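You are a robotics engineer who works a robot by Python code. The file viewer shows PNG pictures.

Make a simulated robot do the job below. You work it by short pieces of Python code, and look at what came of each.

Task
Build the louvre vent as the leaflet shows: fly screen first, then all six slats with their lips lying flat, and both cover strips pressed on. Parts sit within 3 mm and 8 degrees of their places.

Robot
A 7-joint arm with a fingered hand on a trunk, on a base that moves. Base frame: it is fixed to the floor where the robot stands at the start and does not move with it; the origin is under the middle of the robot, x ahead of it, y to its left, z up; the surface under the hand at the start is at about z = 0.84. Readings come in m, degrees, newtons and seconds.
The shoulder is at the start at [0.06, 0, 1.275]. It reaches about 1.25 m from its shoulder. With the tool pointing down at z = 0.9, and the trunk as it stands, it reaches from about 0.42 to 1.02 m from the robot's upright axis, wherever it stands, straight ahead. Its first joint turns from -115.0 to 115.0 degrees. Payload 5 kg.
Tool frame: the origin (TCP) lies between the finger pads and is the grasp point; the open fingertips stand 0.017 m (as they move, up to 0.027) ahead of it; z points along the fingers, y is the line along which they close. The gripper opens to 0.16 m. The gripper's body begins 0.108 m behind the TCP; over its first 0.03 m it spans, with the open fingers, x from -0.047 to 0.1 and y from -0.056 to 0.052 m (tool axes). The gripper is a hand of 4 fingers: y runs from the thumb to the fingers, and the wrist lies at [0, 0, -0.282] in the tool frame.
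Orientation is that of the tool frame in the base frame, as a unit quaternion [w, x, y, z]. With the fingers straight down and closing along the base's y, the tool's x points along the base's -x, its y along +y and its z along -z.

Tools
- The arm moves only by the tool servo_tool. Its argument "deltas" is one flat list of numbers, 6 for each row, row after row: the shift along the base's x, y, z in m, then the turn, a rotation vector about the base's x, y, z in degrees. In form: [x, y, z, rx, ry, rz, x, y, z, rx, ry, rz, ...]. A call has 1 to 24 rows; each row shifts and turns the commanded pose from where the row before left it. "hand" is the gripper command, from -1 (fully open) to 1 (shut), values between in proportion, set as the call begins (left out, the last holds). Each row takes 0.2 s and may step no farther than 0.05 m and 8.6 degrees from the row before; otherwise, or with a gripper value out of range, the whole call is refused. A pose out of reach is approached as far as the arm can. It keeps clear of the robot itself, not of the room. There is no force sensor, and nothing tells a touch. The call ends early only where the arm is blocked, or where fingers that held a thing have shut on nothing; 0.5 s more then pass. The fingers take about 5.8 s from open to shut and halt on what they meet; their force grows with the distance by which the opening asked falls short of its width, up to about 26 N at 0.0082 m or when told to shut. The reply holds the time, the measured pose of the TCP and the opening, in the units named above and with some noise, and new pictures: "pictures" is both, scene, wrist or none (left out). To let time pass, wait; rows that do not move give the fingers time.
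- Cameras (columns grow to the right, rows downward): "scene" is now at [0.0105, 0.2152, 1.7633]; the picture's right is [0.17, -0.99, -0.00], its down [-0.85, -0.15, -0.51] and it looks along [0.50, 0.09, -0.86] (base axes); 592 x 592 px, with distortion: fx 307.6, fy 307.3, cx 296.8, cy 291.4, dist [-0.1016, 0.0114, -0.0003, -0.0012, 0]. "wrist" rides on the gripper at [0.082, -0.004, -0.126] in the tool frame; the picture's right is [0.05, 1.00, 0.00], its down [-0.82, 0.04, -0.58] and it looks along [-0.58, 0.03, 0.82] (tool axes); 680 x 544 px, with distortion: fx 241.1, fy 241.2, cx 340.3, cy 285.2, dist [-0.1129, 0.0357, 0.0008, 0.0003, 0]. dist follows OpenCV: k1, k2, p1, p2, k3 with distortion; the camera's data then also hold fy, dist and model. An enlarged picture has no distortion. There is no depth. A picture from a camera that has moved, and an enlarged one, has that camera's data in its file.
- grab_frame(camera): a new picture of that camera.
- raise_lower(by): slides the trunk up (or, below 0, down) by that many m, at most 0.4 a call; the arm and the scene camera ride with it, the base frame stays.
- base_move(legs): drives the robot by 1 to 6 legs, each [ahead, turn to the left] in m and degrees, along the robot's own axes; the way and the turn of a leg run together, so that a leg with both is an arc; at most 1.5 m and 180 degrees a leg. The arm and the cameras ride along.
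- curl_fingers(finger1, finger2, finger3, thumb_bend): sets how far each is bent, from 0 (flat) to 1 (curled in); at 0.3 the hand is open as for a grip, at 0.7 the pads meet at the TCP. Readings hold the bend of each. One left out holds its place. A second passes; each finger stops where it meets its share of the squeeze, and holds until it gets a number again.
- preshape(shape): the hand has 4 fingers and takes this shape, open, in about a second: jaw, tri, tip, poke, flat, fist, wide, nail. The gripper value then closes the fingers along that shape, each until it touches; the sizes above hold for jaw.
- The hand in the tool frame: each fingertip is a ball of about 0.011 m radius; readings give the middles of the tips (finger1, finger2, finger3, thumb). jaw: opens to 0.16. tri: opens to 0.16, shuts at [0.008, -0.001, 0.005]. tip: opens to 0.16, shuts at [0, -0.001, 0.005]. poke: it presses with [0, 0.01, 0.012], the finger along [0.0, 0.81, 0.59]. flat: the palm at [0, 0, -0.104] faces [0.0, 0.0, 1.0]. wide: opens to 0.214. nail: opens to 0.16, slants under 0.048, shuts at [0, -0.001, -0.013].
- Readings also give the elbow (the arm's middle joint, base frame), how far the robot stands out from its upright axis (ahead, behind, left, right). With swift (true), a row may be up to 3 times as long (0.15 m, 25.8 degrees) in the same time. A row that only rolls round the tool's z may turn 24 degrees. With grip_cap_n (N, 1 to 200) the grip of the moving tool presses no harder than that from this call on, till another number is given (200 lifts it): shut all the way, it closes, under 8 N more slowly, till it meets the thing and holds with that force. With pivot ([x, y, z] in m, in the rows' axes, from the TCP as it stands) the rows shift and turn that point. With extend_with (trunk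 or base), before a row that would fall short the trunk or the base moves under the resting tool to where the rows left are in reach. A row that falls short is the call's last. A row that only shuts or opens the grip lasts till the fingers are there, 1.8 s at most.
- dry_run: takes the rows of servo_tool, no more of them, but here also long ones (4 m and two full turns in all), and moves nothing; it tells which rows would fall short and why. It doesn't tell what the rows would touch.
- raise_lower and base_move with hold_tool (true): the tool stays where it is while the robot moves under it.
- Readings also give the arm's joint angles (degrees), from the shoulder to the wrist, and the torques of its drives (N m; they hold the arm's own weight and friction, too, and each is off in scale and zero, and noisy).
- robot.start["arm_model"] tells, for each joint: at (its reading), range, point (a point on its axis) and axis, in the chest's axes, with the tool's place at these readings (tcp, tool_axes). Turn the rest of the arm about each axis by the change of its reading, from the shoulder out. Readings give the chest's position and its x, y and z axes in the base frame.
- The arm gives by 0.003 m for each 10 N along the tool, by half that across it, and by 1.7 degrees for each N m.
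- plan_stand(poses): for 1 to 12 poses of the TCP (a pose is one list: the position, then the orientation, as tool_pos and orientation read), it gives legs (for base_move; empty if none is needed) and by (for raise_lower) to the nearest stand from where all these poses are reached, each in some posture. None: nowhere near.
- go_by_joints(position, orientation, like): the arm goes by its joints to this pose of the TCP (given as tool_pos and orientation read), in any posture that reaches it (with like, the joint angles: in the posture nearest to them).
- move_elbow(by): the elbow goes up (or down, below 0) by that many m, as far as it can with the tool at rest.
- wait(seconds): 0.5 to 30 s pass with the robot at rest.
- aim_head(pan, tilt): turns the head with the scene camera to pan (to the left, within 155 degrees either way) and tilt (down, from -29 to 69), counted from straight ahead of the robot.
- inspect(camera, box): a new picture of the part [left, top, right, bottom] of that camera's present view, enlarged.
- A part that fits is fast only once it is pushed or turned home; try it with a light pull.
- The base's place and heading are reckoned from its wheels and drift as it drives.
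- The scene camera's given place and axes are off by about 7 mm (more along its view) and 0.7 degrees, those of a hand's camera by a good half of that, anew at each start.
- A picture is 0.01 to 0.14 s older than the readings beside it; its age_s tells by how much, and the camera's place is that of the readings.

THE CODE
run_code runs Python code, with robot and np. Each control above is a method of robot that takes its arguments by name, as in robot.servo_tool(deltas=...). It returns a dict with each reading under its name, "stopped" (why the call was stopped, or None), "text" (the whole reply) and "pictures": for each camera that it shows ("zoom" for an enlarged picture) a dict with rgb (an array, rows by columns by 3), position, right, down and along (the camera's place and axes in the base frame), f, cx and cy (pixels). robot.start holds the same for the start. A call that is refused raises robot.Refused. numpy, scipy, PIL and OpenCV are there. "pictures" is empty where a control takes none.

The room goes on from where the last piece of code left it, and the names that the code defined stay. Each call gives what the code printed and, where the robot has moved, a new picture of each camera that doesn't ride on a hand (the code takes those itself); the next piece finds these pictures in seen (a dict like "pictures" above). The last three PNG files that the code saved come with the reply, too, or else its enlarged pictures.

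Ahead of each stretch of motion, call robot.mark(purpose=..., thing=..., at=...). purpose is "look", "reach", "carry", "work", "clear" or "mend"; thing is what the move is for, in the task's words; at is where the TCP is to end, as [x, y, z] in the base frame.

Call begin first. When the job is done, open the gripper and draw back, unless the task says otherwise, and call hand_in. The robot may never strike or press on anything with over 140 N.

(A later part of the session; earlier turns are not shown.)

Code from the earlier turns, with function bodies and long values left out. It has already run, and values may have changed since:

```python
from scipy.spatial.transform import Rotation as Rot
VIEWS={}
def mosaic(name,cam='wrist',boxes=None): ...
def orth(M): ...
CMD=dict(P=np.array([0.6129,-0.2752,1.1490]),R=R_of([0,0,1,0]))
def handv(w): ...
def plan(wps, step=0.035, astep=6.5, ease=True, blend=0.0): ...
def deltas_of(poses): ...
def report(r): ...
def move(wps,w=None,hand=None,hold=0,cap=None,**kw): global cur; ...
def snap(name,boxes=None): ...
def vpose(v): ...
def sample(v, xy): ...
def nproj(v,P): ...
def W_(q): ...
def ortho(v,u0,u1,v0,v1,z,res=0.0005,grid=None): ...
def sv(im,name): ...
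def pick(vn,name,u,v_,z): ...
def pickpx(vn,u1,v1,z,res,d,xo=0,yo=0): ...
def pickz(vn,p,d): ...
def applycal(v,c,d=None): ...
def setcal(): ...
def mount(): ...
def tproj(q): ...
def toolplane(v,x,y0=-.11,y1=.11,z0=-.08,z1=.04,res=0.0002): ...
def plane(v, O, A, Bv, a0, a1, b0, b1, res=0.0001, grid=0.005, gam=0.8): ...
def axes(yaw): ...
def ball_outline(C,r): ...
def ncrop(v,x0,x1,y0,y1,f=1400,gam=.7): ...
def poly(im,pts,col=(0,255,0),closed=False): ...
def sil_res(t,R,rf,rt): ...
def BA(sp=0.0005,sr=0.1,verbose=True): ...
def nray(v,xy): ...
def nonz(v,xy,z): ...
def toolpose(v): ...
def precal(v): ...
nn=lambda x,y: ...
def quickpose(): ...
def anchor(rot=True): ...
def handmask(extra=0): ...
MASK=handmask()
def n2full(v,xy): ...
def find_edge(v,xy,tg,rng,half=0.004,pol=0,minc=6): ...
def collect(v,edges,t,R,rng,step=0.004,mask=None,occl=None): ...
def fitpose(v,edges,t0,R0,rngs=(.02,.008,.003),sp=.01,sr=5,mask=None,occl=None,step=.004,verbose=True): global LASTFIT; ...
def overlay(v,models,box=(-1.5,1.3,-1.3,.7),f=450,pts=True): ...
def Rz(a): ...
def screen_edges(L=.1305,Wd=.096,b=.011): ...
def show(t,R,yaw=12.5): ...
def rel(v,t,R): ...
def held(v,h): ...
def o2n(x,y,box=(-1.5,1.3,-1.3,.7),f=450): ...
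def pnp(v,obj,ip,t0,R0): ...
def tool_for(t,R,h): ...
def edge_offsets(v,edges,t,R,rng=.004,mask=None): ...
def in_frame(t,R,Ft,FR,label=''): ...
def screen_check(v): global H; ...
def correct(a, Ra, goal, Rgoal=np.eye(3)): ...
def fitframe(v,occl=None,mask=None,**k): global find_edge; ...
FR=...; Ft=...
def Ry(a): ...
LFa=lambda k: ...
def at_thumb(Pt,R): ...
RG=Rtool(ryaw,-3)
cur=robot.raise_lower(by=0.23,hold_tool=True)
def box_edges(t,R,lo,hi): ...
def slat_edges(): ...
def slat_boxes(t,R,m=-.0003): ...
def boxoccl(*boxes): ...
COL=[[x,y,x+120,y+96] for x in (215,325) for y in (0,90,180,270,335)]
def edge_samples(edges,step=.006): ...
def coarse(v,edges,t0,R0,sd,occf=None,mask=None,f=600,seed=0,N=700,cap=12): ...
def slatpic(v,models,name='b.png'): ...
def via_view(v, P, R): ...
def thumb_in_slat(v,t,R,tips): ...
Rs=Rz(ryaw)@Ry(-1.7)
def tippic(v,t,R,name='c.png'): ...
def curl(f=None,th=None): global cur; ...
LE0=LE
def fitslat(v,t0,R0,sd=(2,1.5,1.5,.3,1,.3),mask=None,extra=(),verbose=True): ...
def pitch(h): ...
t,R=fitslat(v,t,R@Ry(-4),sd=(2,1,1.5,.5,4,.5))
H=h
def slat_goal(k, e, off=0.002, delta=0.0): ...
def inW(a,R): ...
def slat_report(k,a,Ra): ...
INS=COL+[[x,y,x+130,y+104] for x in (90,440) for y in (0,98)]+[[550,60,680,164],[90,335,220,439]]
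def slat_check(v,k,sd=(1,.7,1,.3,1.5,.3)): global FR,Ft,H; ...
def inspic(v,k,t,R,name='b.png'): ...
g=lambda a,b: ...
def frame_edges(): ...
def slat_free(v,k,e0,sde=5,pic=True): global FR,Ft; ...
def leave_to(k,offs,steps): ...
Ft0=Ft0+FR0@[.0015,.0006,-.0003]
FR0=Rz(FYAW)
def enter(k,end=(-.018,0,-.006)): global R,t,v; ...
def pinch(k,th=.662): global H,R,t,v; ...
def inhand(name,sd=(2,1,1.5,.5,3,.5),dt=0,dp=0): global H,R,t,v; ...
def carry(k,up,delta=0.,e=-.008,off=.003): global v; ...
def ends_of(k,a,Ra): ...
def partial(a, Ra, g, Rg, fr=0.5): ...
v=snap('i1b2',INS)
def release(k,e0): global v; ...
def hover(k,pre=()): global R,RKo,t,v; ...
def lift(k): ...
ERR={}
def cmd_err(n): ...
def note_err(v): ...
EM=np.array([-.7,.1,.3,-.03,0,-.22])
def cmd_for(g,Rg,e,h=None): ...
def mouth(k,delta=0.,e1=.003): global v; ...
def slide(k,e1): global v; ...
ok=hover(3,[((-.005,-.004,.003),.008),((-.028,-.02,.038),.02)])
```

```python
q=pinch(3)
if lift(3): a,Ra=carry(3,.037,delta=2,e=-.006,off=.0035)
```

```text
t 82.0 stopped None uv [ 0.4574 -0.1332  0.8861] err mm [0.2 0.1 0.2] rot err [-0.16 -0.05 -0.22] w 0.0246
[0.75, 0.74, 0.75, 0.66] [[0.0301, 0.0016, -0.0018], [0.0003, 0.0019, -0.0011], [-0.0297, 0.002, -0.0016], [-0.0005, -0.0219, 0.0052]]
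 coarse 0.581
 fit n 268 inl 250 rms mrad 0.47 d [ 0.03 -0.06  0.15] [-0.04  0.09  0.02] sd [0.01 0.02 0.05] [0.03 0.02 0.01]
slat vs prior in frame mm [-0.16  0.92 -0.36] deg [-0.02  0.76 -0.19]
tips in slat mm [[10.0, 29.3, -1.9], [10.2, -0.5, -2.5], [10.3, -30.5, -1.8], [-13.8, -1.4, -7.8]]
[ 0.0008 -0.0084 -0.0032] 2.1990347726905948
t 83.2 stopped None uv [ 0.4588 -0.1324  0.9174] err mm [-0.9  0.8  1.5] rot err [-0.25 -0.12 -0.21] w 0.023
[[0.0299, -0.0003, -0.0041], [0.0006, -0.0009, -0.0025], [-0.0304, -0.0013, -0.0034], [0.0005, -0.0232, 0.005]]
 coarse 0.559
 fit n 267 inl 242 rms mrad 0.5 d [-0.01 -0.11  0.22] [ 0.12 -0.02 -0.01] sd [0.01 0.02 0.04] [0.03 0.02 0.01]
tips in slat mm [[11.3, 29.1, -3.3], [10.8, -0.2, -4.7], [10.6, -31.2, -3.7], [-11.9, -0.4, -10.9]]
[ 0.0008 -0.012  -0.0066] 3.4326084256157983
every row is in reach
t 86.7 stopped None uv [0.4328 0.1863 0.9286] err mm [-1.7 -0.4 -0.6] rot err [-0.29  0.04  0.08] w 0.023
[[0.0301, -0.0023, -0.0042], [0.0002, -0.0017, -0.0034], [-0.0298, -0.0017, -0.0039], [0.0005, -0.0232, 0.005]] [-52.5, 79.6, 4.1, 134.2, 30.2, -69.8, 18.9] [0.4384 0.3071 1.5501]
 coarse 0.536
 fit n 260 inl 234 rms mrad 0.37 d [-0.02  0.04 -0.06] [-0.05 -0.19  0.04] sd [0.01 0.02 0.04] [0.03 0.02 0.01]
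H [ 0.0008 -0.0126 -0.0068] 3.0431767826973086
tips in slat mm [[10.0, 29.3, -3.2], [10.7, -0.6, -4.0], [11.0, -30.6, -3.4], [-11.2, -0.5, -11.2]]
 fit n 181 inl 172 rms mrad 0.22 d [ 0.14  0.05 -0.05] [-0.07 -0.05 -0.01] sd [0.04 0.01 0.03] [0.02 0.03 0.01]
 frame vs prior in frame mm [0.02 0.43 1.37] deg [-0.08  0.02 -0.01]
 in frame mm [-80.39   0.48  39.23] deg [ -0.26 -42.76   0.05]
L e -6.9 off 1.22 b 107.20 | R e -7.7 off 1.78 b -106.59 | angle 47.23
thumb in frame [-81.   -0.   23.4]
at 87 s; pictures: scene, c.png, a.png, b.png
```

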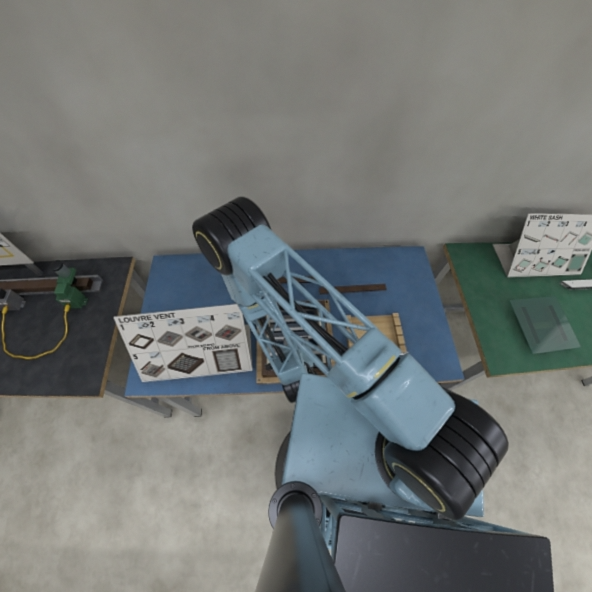

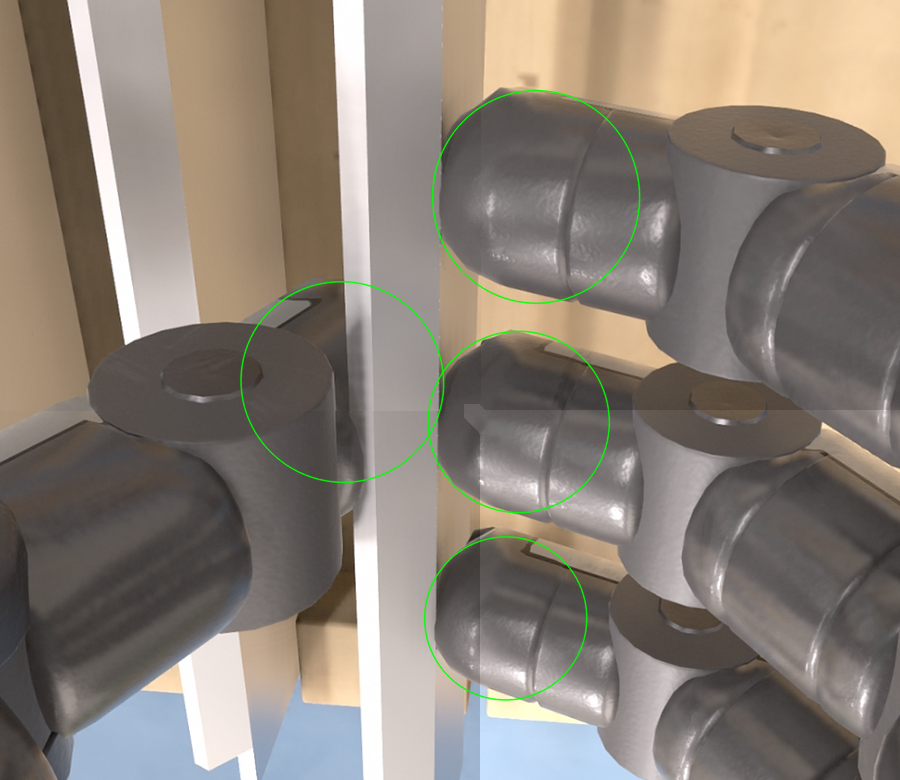

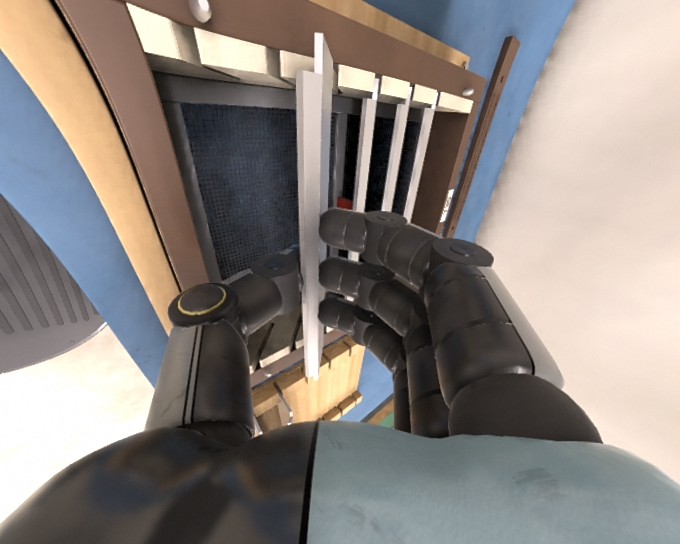

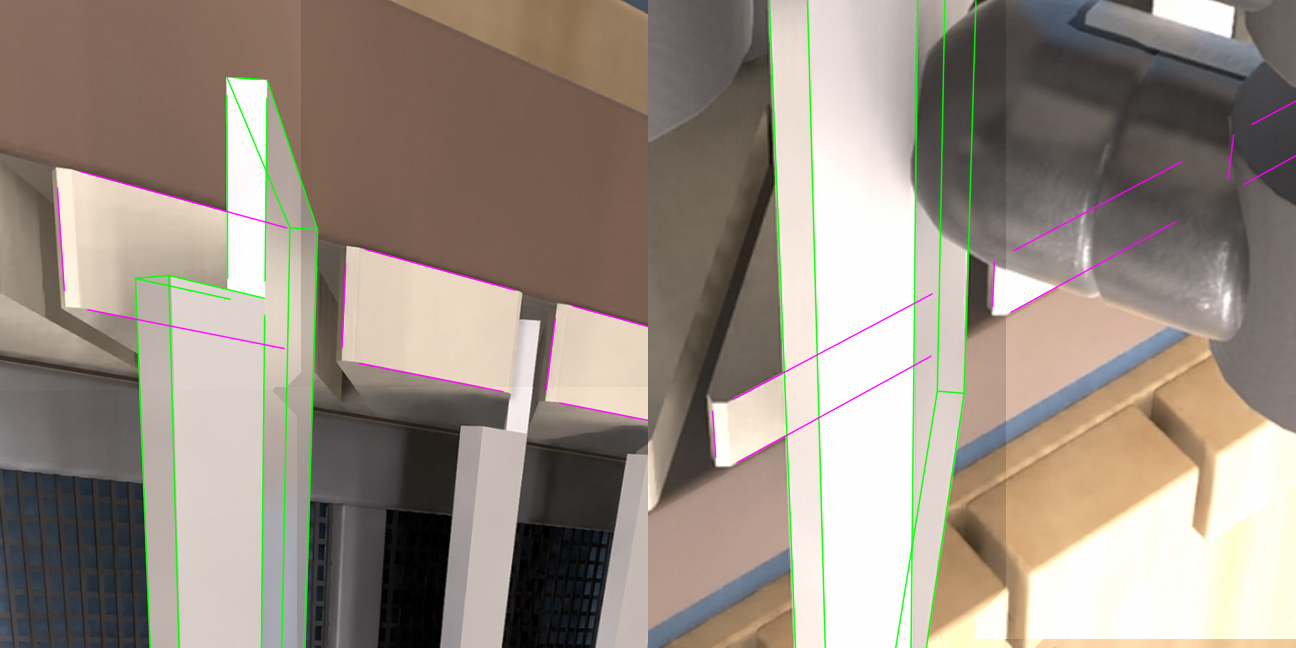

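```python
def slide(k,e1,delta=0.,off=.0018):
    global v
    e=.5*(EM+note_err(v))
    wps=[cmd_for(*slat_goal(k,.0065,.0013,delta),e)+(.004,)]
    if e1>.015: wps.append(cmd_for(*slat_goal(k,.012,min(.0017,off),delta),e)+(.005,))
    wps.append(cmd_for(*slat_goal(k,e1,off,delta),e)+(.007 if e1>.015 else .003,))
    r=move(wps,ease=False); print(cur['fingertips'])
    v=snap('i%dc'%k,INS); precal(v); return slat_check(v,k)
def slat_free(v,k,e0,sde=5,pic=True,delta=0.,sdp=1.5,sdx=.7):
    global Ft,FR
    t,R=inW(*slat_goal(k,e0,.0014,delta))
    Ft,FR=fitframe(v,occl=boxoccl(*slat_boxes(t,R,.003)),mask=handmask(12),verbose=False)
    a,Ra=slat_goal(k,e0,.0014,delta)
    t,R=fitslat(v,Ft+FR@a,FR@Ra,sd=(sdx,.8,sde,.3,sdp,.2),extra=[(Ft,FR,(-.15,.098,-.05),(.15,.13,-.008)),(Ft,FR,(-.15,-.13,-.05),(.15,-.098,-.008))])
    a,Ra=in_frame(t,R,Ft,FR); slat_report(k,a,Ra); thumb_in_slat(v,t,R,v['read']['fingertips'])
    P,Rt=toolpose(v); print('thumb in frame',np.round(FR.T@(P+Rt@np.array(v['read']['fingertips'][3])-Ft)*1000,1))
    if pic: inspic(v,k,t,R)
    return a,Ra
def release(k,e0,th=.637,**kw):
    global v
    robot.mark(purpose='clear',thing='slat',at=[float(x) for x in CMD['P']+FR0@[-.03,-.02,.04]])
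    curl(.65,th)
    v=snap('i%dd'%k,INS); precal(v); return slat_free(v,k,e0,**kw)
a,Ra,ok=mouth(3,2)
if ok:
    a,Ra=slide(3,.021,2,.0016); e,off,b=ends_of(3,a,Ra)
    if e.min()>.018 and off.max()<.003: a,Ra=release(3,.03,.65,delta=1,sdx=1.2)
```

```text
cmd err [-1.51  0.5  -0.11 -0.26 -0.15  0.13]
t 87.5 stopped None uv [0.442  0.1873 0.9214] err mm [ 0.6  0.8 -0.5] rot err [-0.12  0.13 -0.1 ] w 0.0229
 coarse 0.562
 fit n 263 inl 238 rms mrad 0.38 d [ 0.   -0.05  0.1 ] [ 0.08 -0.1   0.  ] sd [0.01 0.02 0.04] [0.03 0.02 0.01]
H [ 0.0008 -0.0125 -0.0069] 3.063098889274237
tips in slat mm [[9.8, 29.3, -3.3], [10.6, -0.6, -4.0], [10.8, -30.6, -3.5], [-11.3, -0.5, -11.3]]
 fit n 184 inl 177 rms mrad 0.23 d [ 0.11  0.05 -0.06] [-0.07 -0.06 -0.02] sd [0.04 0.01 0.03] [0.02 0.02 0.01]
 frame vs prior in frame mm [ 0.16  0.29 -0.69] deg [-0.22  0.13 -0.03]
 in frame mm [-72.95   0.45  32.62] deg [  0.24 -42.82  -0.15]
L e 2.4 off 2.55 b 107.48 | R e 3.0 off 1.71 b -106.32 | angle 47.18
thumb in frame [-73.6   0.1  16.6]
cmd err [-1.13  0.72  0.41  0.12  0.13 -0.09]
t 88.7 stopped None uv [0.4546 0.1869 0.9091] err mm [0.9 0.5 0.5] rot err [ 0.08  0.26 -0.22] w 0.0229
[[0.0301, -0.0023, -0.0042], [0.0002, -0.0017, -0.0034], [-0.0298, -0.0017, -0.0039], [0.0005, -0.0232, 0.005]]
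 coarse 0.571
 fit n 266 inl 237 rms mrad 0.41 d [ 0.01 -0.02  0.08] [ 0.03 -0.24  0.03] sd [0.01 0.02 0.04] [0.03 0.02 0.01]
H [ 0.0008 -0.0125 -0.0068] 2.9493735792166653
tips in slat mm [[9.9, 29.3, -3.3], [10.6, -0.6, -4.0], [10.8, -30.6, -3.4], [-11.3, -0.4, -11.3]]
 fit n 178 inl 173 rms mrad 0.27 d [ 0.08  0.06 -0.05] [-0.06 -0.05 -0.02] sd [0.04 0.01 0.02] [0.02 0.02 0.01]
 frame vs prior in frame mm [ 0.05 -0.88 -0.33] deg [-0.21  0.   -0.04]
 in frame mm [-60.04   0.17  19.24] deg [  0.17 -42.71   0.04]
L e 21.0 off 1.77 b 107.20 | R e 21.6 off 1.64 b -106.60 | angle 47.29
thumb in frame [-60.7  -0.2   3.3]
t 90.0 stopped None uv [0.4529 0.1874 0.909 ] err mm [-0.8  1.   0.4] rot err [ 0.08  0.26 -0.22] w 0.0397
[0.66, 0.66, 0.67, 0.65] [[0.0297, 0.0195, 0.004], [-0.0001, 0.0186, 0.0052], [-0.0296, 0.0187, 0.0048], [-0.0002, -0.0276, 0.0059]]
 frame vs prior in frame mm [-0.69 -0.37  1.35] deg [-0.13 -0.04 -0.07]
 coarse 0.581
 fit n 265 inl 253 rms mrad 0.42 d [ 0.01 -0.12  0.29] [ 0.19 -0.17 -0.05] sd [0.01 0.02 0.05] [0.03 0.02 0.01]
 in frame mm [-51.79   0.59  10.9 ] deg [  0.16 -41.94   0.08]
L e 32.6 off 1.02 b 107.63 | R e 33.3 off 1.06 b -106.17 | angle 48.06
tips in slat mm [[30.0, 29.1, -0.1], [29.1, -0.7, -1.2], [29.3, -30.2, -0.7], [-17.1, -1.0, -0.1]]
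thumb in frame [-64.4  -0.4  -0.6]
at 90 s; pictures: scene, a.png, b.png
```

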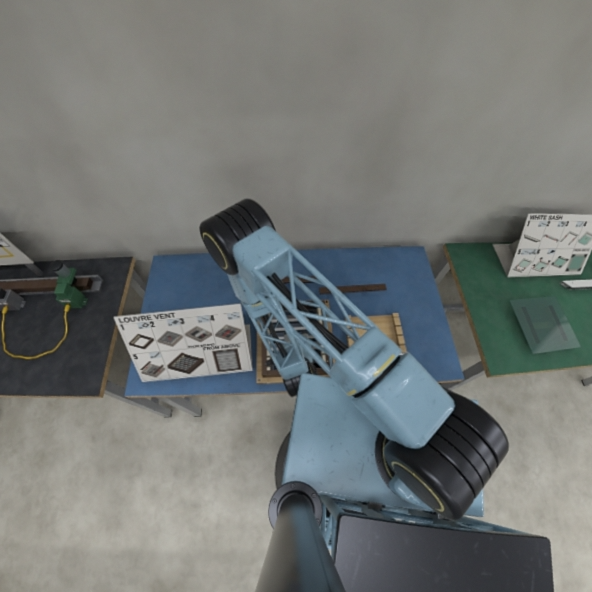

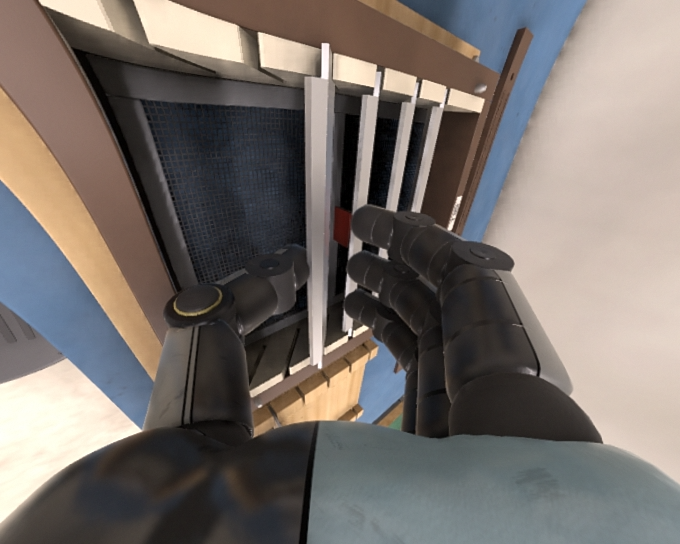

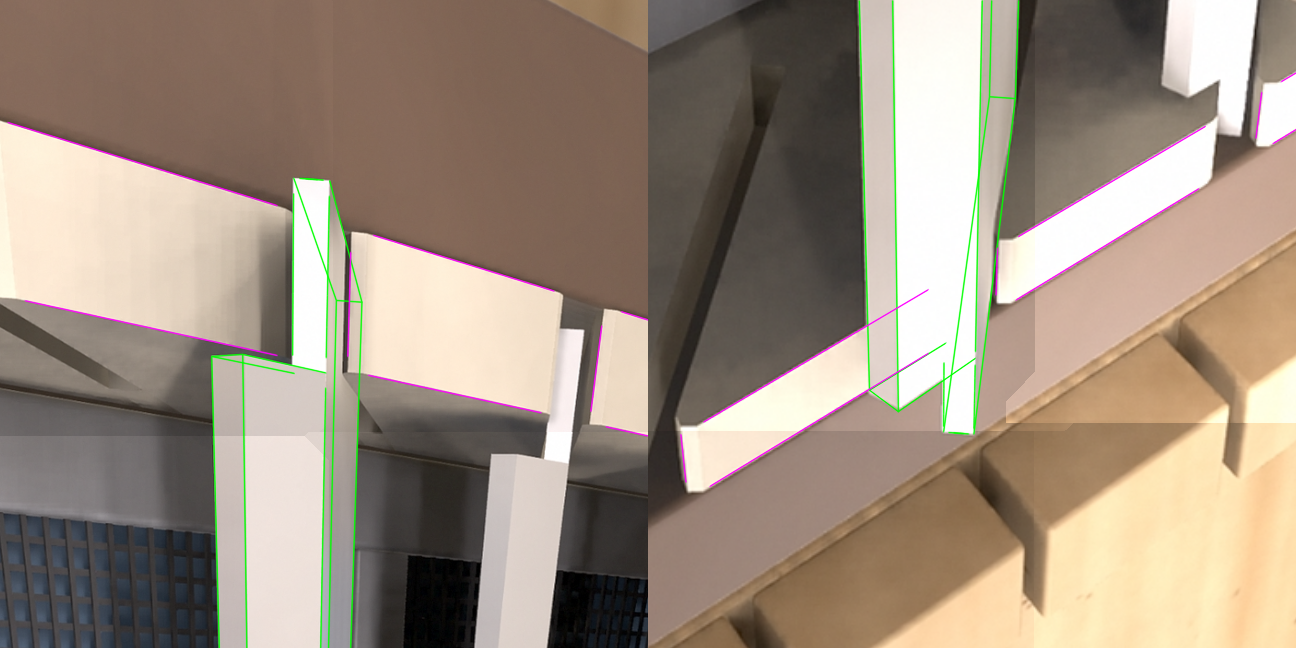

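```python
r=move([(CMD['P']+FR0@[-.008,-.024,.0005],CMD['R'],.008)],ease=False); print(cur['fingertips'])
v=snap('i3e',INS); precal(v); a,Ra=slat_free(v,3,.049)
```

```text
t 91.3 stopped None uv [0.4451 0.1621 0.9095] err mm [-0.7 -0.3  0.4] rot err [-0.05  0.01 -0.17] w 0.0373
[[0.03, 0.0198, 0.0051], [-0.0007, 0.0208, 0.0063], [-0.0296, 0.0199, 0.0051], [-0.0003, -0.0237, 0.0049]]
 frame vs prior in frame mm [0.05 0.42 0.7 ] deg [-0.2  -0.03 -0.11]
 coarse 0.495
 fit n 221 inl 214 rms mrad 0.4 d [0.13 2.57 1.82] [-0.32  0.1  -0.  ] sd [0.02 0.39 0.23] [0.13 0.02 0.01]
 in frame mm [-52.12   1.91  11.14] deg [ -0.25 -42.07  -0.04]
L e 33.0 off 0.97 b 108.62 | R e 32.1 off 1.19 b -105.18 | angle 47.93
tips in slat mm [[24.3, 2.8, 3.6], [25.3, -27.9, 2.3], [24.6, -56.8, 3.5], [-19.1, -27.7, 5.4]]
thumb in frame [-69.9 -25.8   2.4]
at 91 s; pictures: scene, a.png, b.png
```

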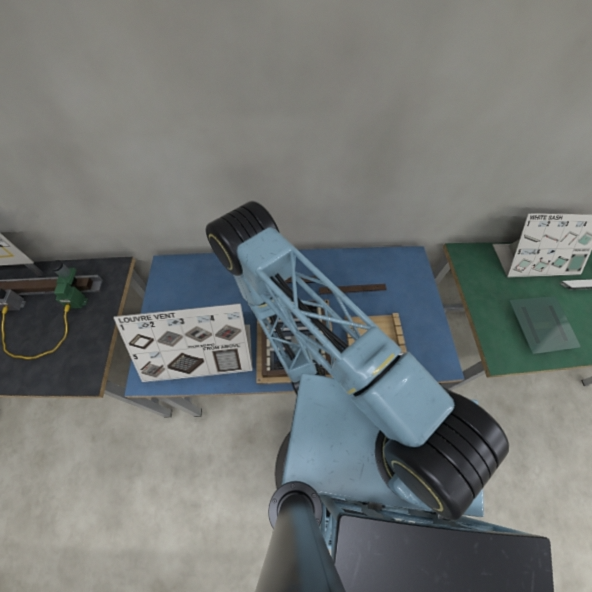

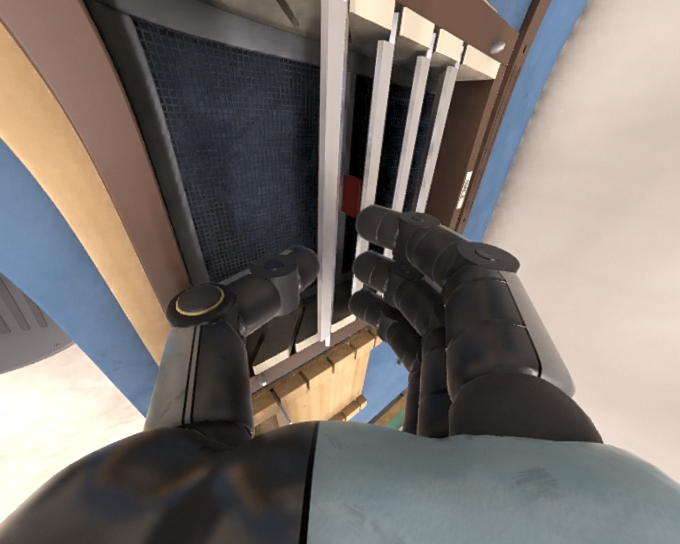

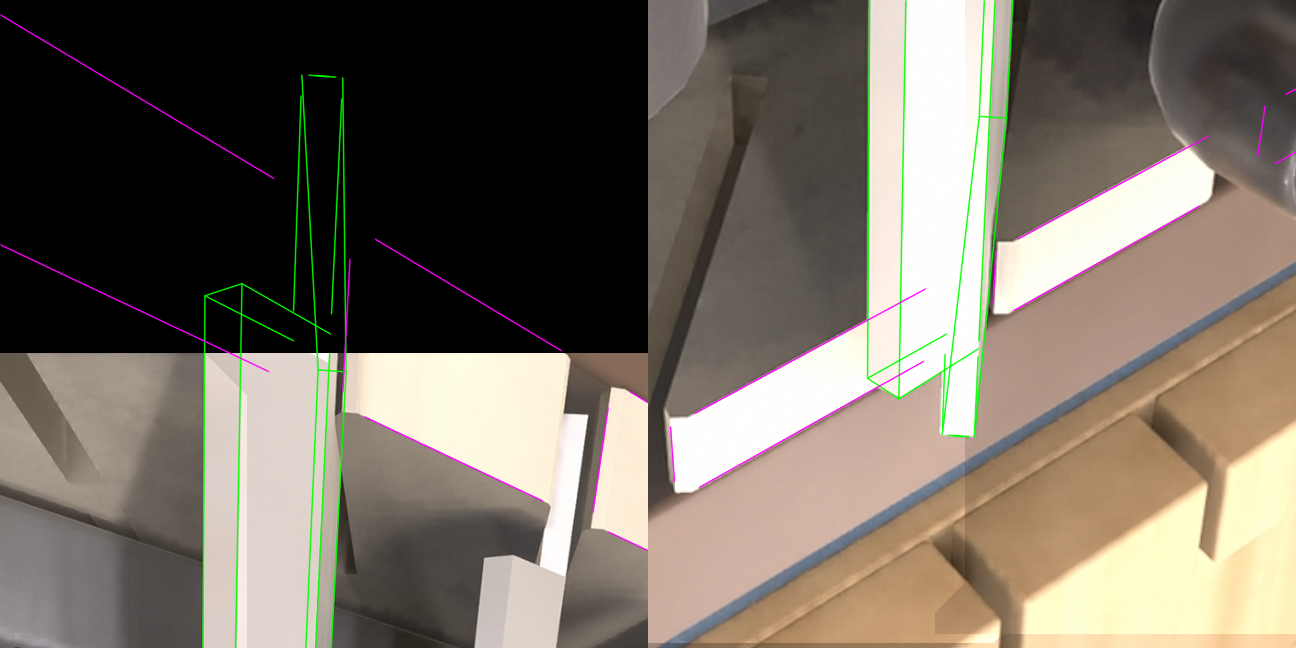

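```python
r=move([(CMD['P']+FR0@[-.008,-.008,.0005],CMD['R'],.006)],ease=False); print(cur['fingertips'])
v=snap('i3f',INS); precal(v); a,Ra=slat_free(v,3,.049)
```

```text
t 92.2 stopped None uv [0.4378 0.1532 0.9106] err mm [-0.  -1.2  1. ] rot err [-0.08  0.04 -0.1 ] w 0.0393
[[0.0301, 0.0209, 0.0052], [-0.0007, 0.0208, 0.0063], [-0.0293, 0.0207, 0.0063], [-0.0005, -0.0239, 0.0043]]
 frame vs prior in frame mm [-0.49 -0.6  -0.58] deg [-0.13  0.04 -0.03]
 coarse 0.614
 fit n 227 inl 227 rms mrad 0.37 d [0.05 1.05 0.74] [-0.16 -0.02  0.01] sd [0.03 0.37 0.35] [0.17 0.03 0.01]
 in frame mm [-40.77   0.84  -3.27] deg [ -0.07 -44.79   0.01]
L e 51.0 off 0.99 b 107.69 | R e 50.7 off 1.12 b -106.11 | angle 45.21
tips in slat mm [[23.7, -3.9, 26.4], [23.7, -34.7, 25.3], [23.8, -63.3, 25.3], [-20.6, -34.7, 31.1]]
thumb in frame [-77.3 -33.9   4.3]
at 92 s; pictures: scene, a.png, b.png
```

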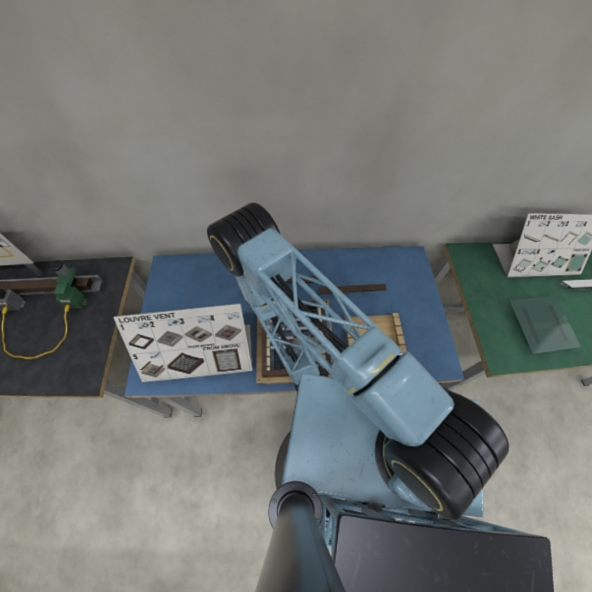

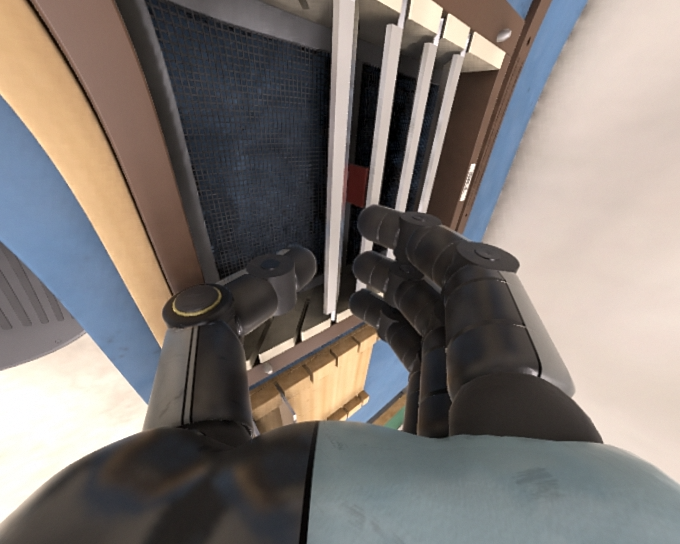

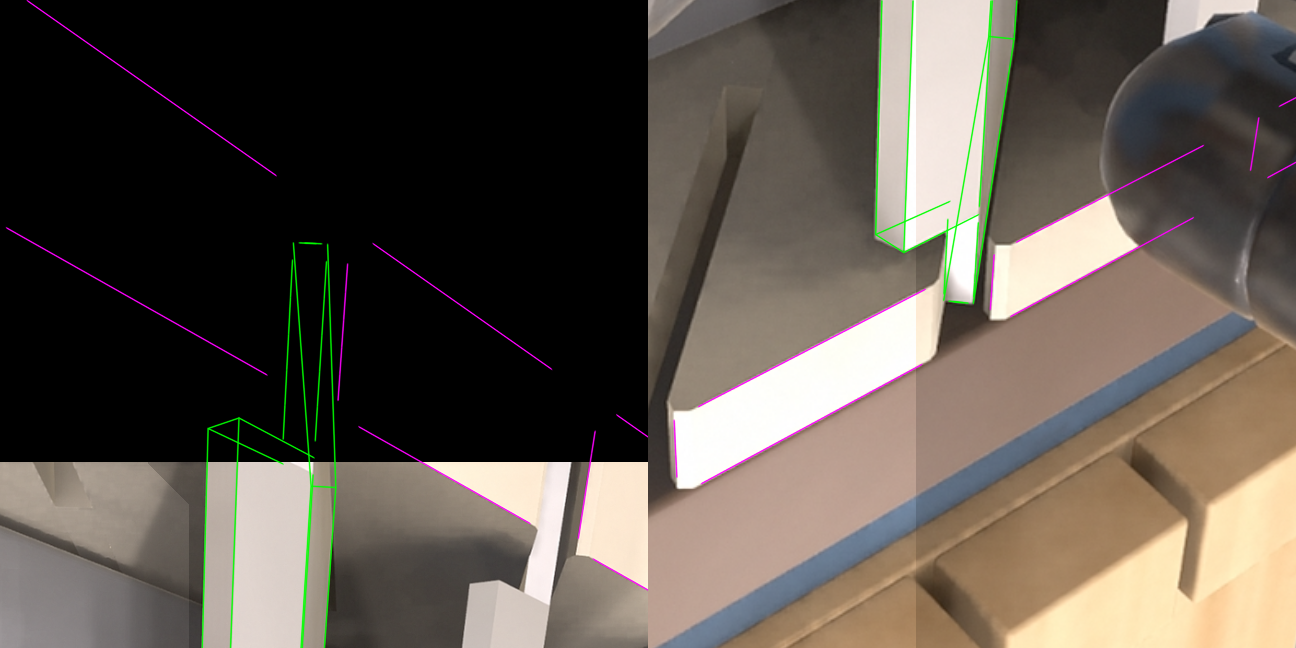

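```python
THUMB=np.array([0,-.024,.0043])
def enter(k,end,via=None):
    global v,t,R
    pts=[([-.0222,0,.003],.012)]+([(via,.005)] if via else [])+[(end,.005)]
    r=move([via_view(v,*at_thumb(t+Rs@np.array(q),RG))+(st,) for q,st in pts],ease=False)
    v=snap('g%db'%k,COL); precal(v); t,R=fitslat(v,t,R,sd=(1.5,1,1,.3,.5,.3)); q=thumb_in_slat(v,t,R,cur['fingertips']); slatpic(v,[(LE0,t,R,(0,255,0))]); tippic(v,t,R)
    return q
ok=hover(4,[((-.012,-.012,.028),.015)])
if ok:
    q=enter(4,(-.015,0,-.0075),(-.0185,0,-.0045))
    if abs(q[3,0]+.015)<.002 and -.009<q[3,2]<-.0045:
        q=pinch(4); print(lift(4))
```

```text
t 93.2 stopped None uv [0.4256 0.1425 0.938 ] err mm [-0.3  0.2  0.4] rot err [-0.08  0.04 -0.1 ] w 0.038
t 95.6 stopped None uv [ 0.4073 -0.1322  0.9224] err mm [-2.1  0.9 -0.3] rot err [0.1  0.01 0.03] w 0.0382
[-6.1, 68.4, -10.6, 129.6, -33.2, -17.2, 20.6] [[0.0295, 0.0202, 0.0073], [-0.0007, 0.0208, 0.0063], [-0.0299, 0.0195, 0.0057], [-0.0005, -0.0233, 0.0044]]
 coarse 0.613
 fit n 279 inl 279 rms mrad 0.44 d [ 0.   -0.   -0.02] [-0.05 -0.09 -0.  ] sd [0.01 0.02 0.08] [0.05 0.02 0.01]
slat vs prior in frame mm [-1.    0.11  0.19] deg [ 0.07 -1.8  -0.06]
t 97.1 stopped None uv [ 0.4193 -0.1336  0.8859] err mm [ 0.6 -0.3  0.5] rot err [-0.04  0.19  0.19] w 0.0382
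 coarse 0.514
 fit n 216 inl 212 rms mrad 0.47 d [-0.08 -0.12  0.33] [ 0.14  3.43 -0.02] sd [0.01 0.02 0.05] [0.03 0.16 0.01]
tips in slat mm [[28.2, 30.0, -12.0], [28.9, -0.1, -10.9], [27.7, -29.3, -10.1], [-15.2, -0.1, -8.7]]
t 98.3 stopped None uv [ 0.4194 -0.1337  0.8858] err mm [ 0.7 -0.4  0.4] rot err [0.1  0.01 0.1 ] w 0.0242
[0.74, 0.75, 0.75, 0.66] [[0.0299, 0.0022, -0.0009], [0.0008, 0.0023, -0.0012], [-0.0303, 0.0012, -0.0024], [-0.0004, -0.0219, 0.0043]]
 coarse 0.587
 fit n 267 inl 255 rms mrad 0.46 d [ 0.01 -0.06  0.09] [ 0.02 -0.08  0.02] sd [0.01 0.02 0.05] [0.03 0.02 0.01]
slat vs prior in frame mm [0.12 0.99 0.  ] deg [ 0.04  1.54 -0.19]
tips in slat mm [[10.9, 29.7, -3.6], [11.1, 0.6, -3.2], [10.1, -30.5, -1.9], [-13.3, -0.7, -8.1]]
[ 0.0002 -0.0088 -0.0041] 1.5114646108977623
t 99.6 stopped None uv [ 0.4212 -0.1332  0.9159] err mm [-0.   0.1  0.5] rot err [-0.06  0.02  0.1 ] w 0.0235
[[0.0298, -0.0017, -0.0028], [-0.0004, -0.0026, -0.004], [-0.0306, -0.0026, -0.0039], [-0.0001, -0.0232, 0.0055]]
 coarse 0.551
 fit n 269 inl 235 rms mrad 0.5 d [-0.02 -0.06  0.15] [ 0.06 -0.01 -0.02] sd [0.01 0.02 0.04] [0.03 0.02 0.01]
tips in slat mm [[10.9, 29.7, -4.8], [10.2, -0.5, -3.4], [10.3, -30.7, -3.5], [-10.9, -0.3, -11.8]]
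[ 0.0002 -0.013  -0.0069] 3.245006384271377
True
at 100 s; pictures: scene, a.png, b.png, c.png
```

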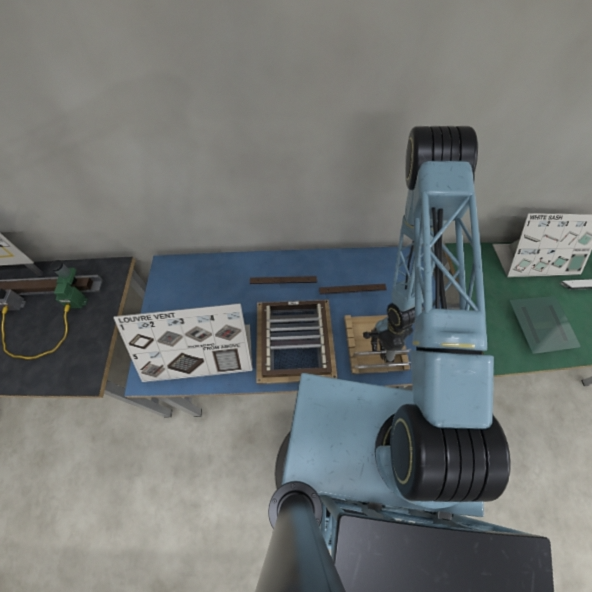

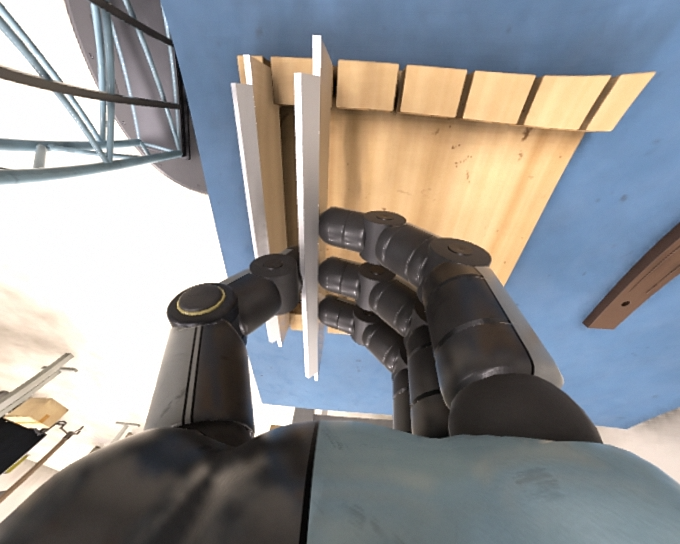

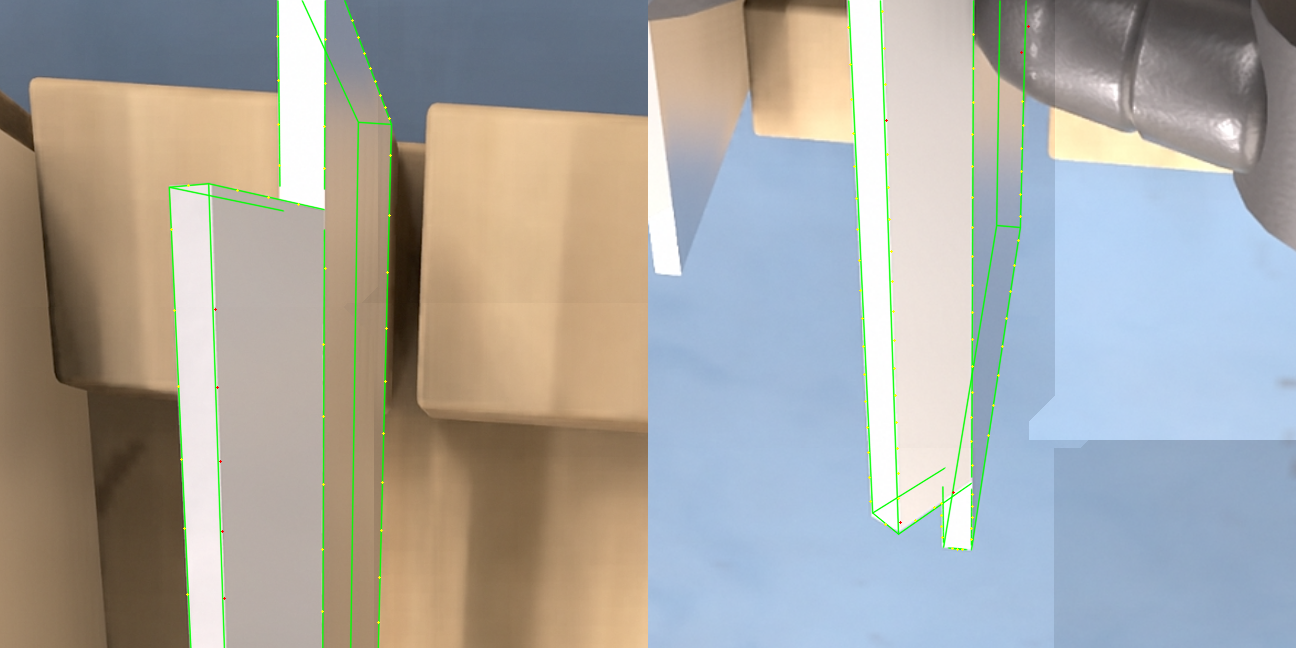

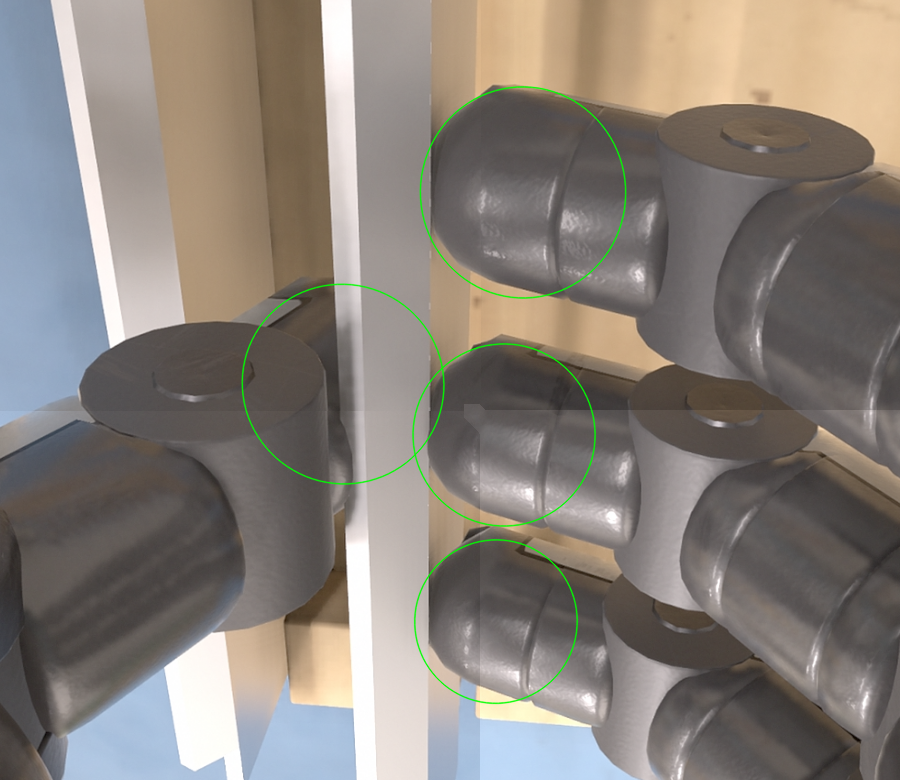

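```python
a,Ra=carry(4,.037,delta=10,e=-.006,off=.0042)
a,Ra,ok=mouth(4,10); print(ok)
```

```text
every row is in reach
t 102.9 stopped None uv [0.4036 0.1869 0.9325] err mm [-0.5 -0.4  0.4] rot err [-0.27  0.1   0.18] w 0.0229
[[0.0297, -0.0011, -0.0027], [-0.0004, -0.0026, -0.004], [-0.0303, -0.0019, -0.0034], [0.0003, -0.0233, 0.0048]] [-54.8, 76.4, 2.3, 136.6, 26.8, -60.6, 22.7] [0.4225 0.3222 1.5802]
 coarse 0.522
 fit n 256 inl 240 rms mrad 0.45 d [ 0.02 -0.05  0.16] [ 0.08 -0.04  0.02] sd [0.01 0.02 0.05] [0.03 0.02 0.01]
H [ 0.0002 -0.0123 -0.0069] 3.0027195142439282
tips in slat mm [[10.8, 29.6, -4.8], [9.5, -0.6, -3.4], [10.3, -30.4, -4.0], [-11.6, 0.1, -11.1]]
 fit n 181 inl 179 rms mrad 0.23 d [ 0.03  0.03 -0.01] [-0.03 -0.02 -0.01] sd [0.04 0.01 0.03] [0.03 0.02 0.01]
 frame vs prior in frame mm [0.18 0.22 0.23] deg [-0.08  0.09 -0.01]
 in frame mm [-110.23    0.91   44.19] deg [ -0.17 -34.82   0.13]
L e -6.3 off 3.45 b 107.71 | R e -6.6 off 4.18 b -106.08 | angle 55.18
thumb in frame [-113.4    0.9   28.5]
cmd err [-1.02  0.92 -0.25 -0.19 -0.06  0.09]
t 104.0 stopped None uv [0.4086 0.1866 0.9241] err mm [-0.6 -0.1  0.3] rot err [-0.22  0.27  0.08] w 0.0229
 coarse 0.538
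 fit n 253 inl 238 rms mrad 0.4 d [-0.02 -0.   -0.  ] [ 0.   -0.08  0.01] sd [0.01 0.02 0.05] [0.03 0.02 0.01]
H [ 0.0002 -0.0123 -0.0069] 3.008933859817981
tips in slat mm [[10.9, 29.5, -4.8], [9.5, -0.6, -3.4], [10.3, -30.5, -3.9], [-11.6, 0.1, -11.1]]
 fit n 185 inl 182 rms mrad 0.25 d [ 0.03  0.03 -0.02] [-0.03 -0.02 -0.01] sd [0.05 0.01 0.03] [0.03 0.02 0.01]
 frame vs prior in frame mm [-0.87  0.37 -0.84] deg [-0.12 -0.   -0.02]
 in frame mm [-104.49    0.29   36.14] deg [ -0.1  -34.81   0.1 ]
L e 3.4 off 1.93 b 107.14 | R e 3.2 off 2.41 b -106.66 | angle 55.19
thumb in frame [-107.7    0.3   20.4]
True
at 104 s; pictures: scene, a.png, b.png
```

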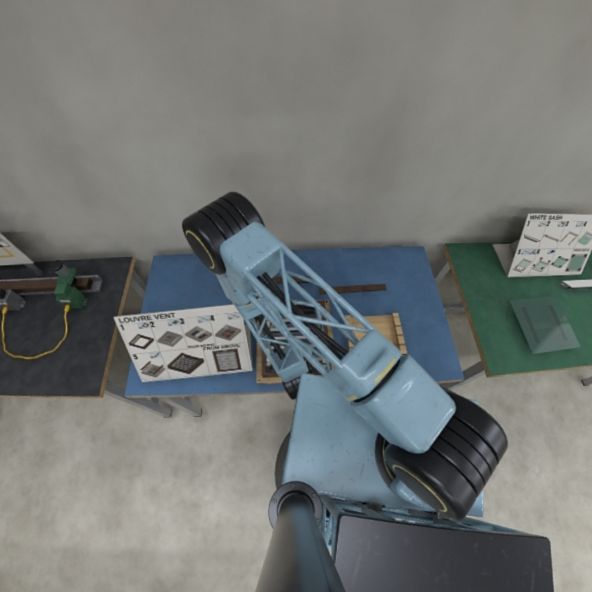

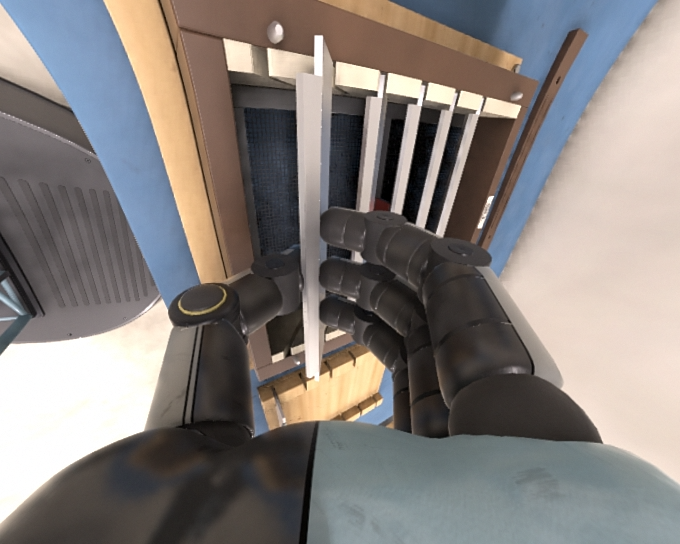

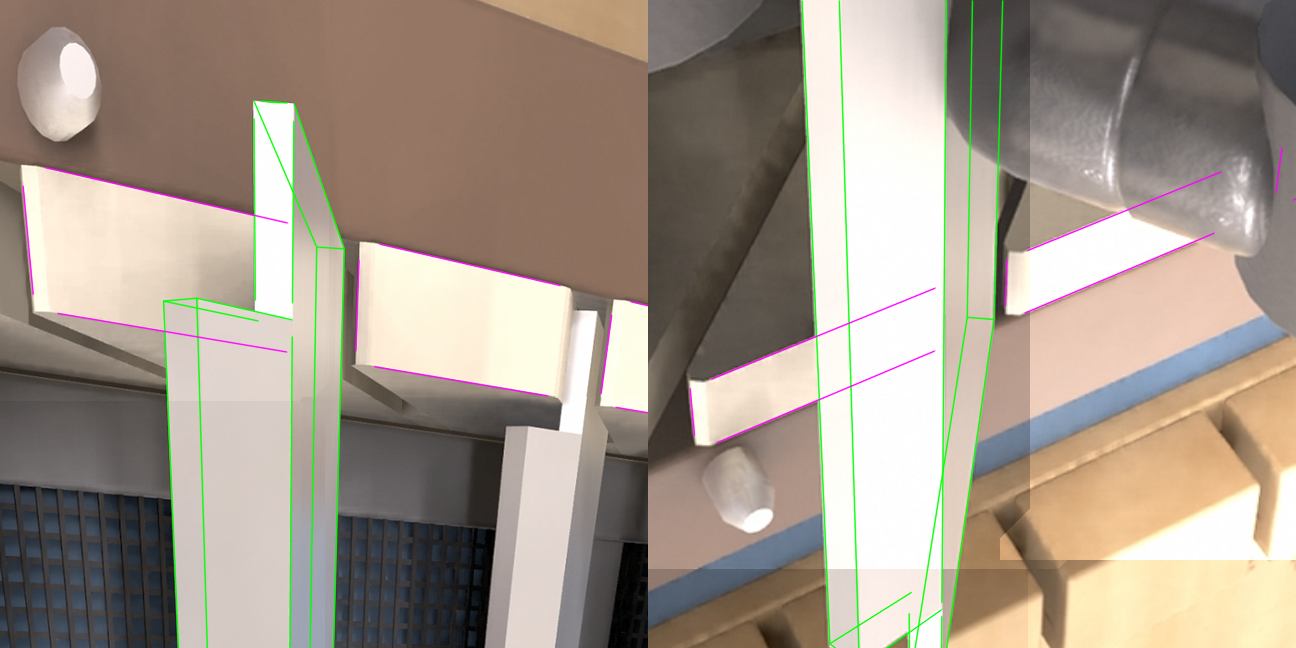

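```python
a,Ra=slide(4,.0132,9.3,.00125); e,off,b=ends_of(4,a,Ra)
if e.min()>.011 and off.max()<.0025: a,Ra=release(4,.016,None,delta=8,sdx=1.5,sde=3,sdp=2)
```

```text
cmd err [-0.32  0.82  0.04 -0.23  0.16 -0.01]
t 105.2 stopped None uv [0.4157 0.1864 0.9162] err mm [ 0.6 -0.4  0.4] rot err [ 0.09  0.13 -0.02] w 0.0229
[[0.0297, -0.0011, -0.0027], [-0.0004, -0.0026, -0.004], [-0.0303, -0.0019, -0.0034], [0.0003, -0.0233, 0.0048]]
 coarse 0.561
 fit n 264 inl 243 rms mrad 0.44 d [0.   0.   0.07] [ 0.04 -0.02  0.02] sd [0.01 0.02 0.05] [0.03 0.02 0.01]
H [ 0.0002 -0.0123 -0.0069] 2.4588041579137268
tips in slat mm [[10.9, 29.5, -4.7], [9.5, -0.6, -3.3], [10.2, -30.5, -3.8], [-11.5, 0.1, -11.2]]
 fit n 182 inl 182 rms mrad 0.27 d [ 0.05  0.04 -0.03] [-0.04 -0.03 -0.01] sd [0.03 0.01 0.02] [0.03 0.02 0.01]
 frame vs prior in frame mm [ 0.18 -0.28  0.14] deg [-0.17  0.04  0.  ]
 in frame mm [-98.19   0.22  28.02] deg [  0.31 -35.26   0.13]
L e 13.0 off 1.28 b 107.38 | R e 14.2 off 1.19 b -106.42 | angle 54.74
thumb in frame [-101.2    0.3   12.2]
t 106.5 stopped None uv [0.4138 0.1876 0.916 ] err mm [-1.3  0.8  0.2] rot err [ 0.09  0.13 -0.02] w 0.0338
[0.67, 0.66, 0.66, 0.66] [[0.0313, 0.0173, 0.0051], [0.0005, 0.0199, 0.0052], [-0.0294, 0.0198, 0.0057], [-0.0001, -0.02, 0.0038]]
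 frame vs prior in frame mm [-0.95 -0.14 -0.67] deg [-0.06  0.05  0.03]
 coarse 0.572
 fit n 271 inl 254 rms mrad 0.38 d [-0.01 -0.08  0.29] [ 0.18  0.14 -0.02] sd [0.01 0.02 0.05] [0.03 0.02 0.01]
 in frame mm [-96.76   0.55  28.16] deg [  0.22 -33.45   0.1 ]
L e 13.8 off 0.97 b 107.63 | R e 14.7 off 0.92 b -106.17 | angle 56.55
tips in slat mm [[26.0, 31.1, -12.5], [28.6, 0.3, -12.6], [28.6, -29.6, -13.1], [-11.3, -0.3, -10.7]]
thumb in frame [-100.3    0.2   13. ]
at 106 s; pictures: scene, a.png, b.png
```

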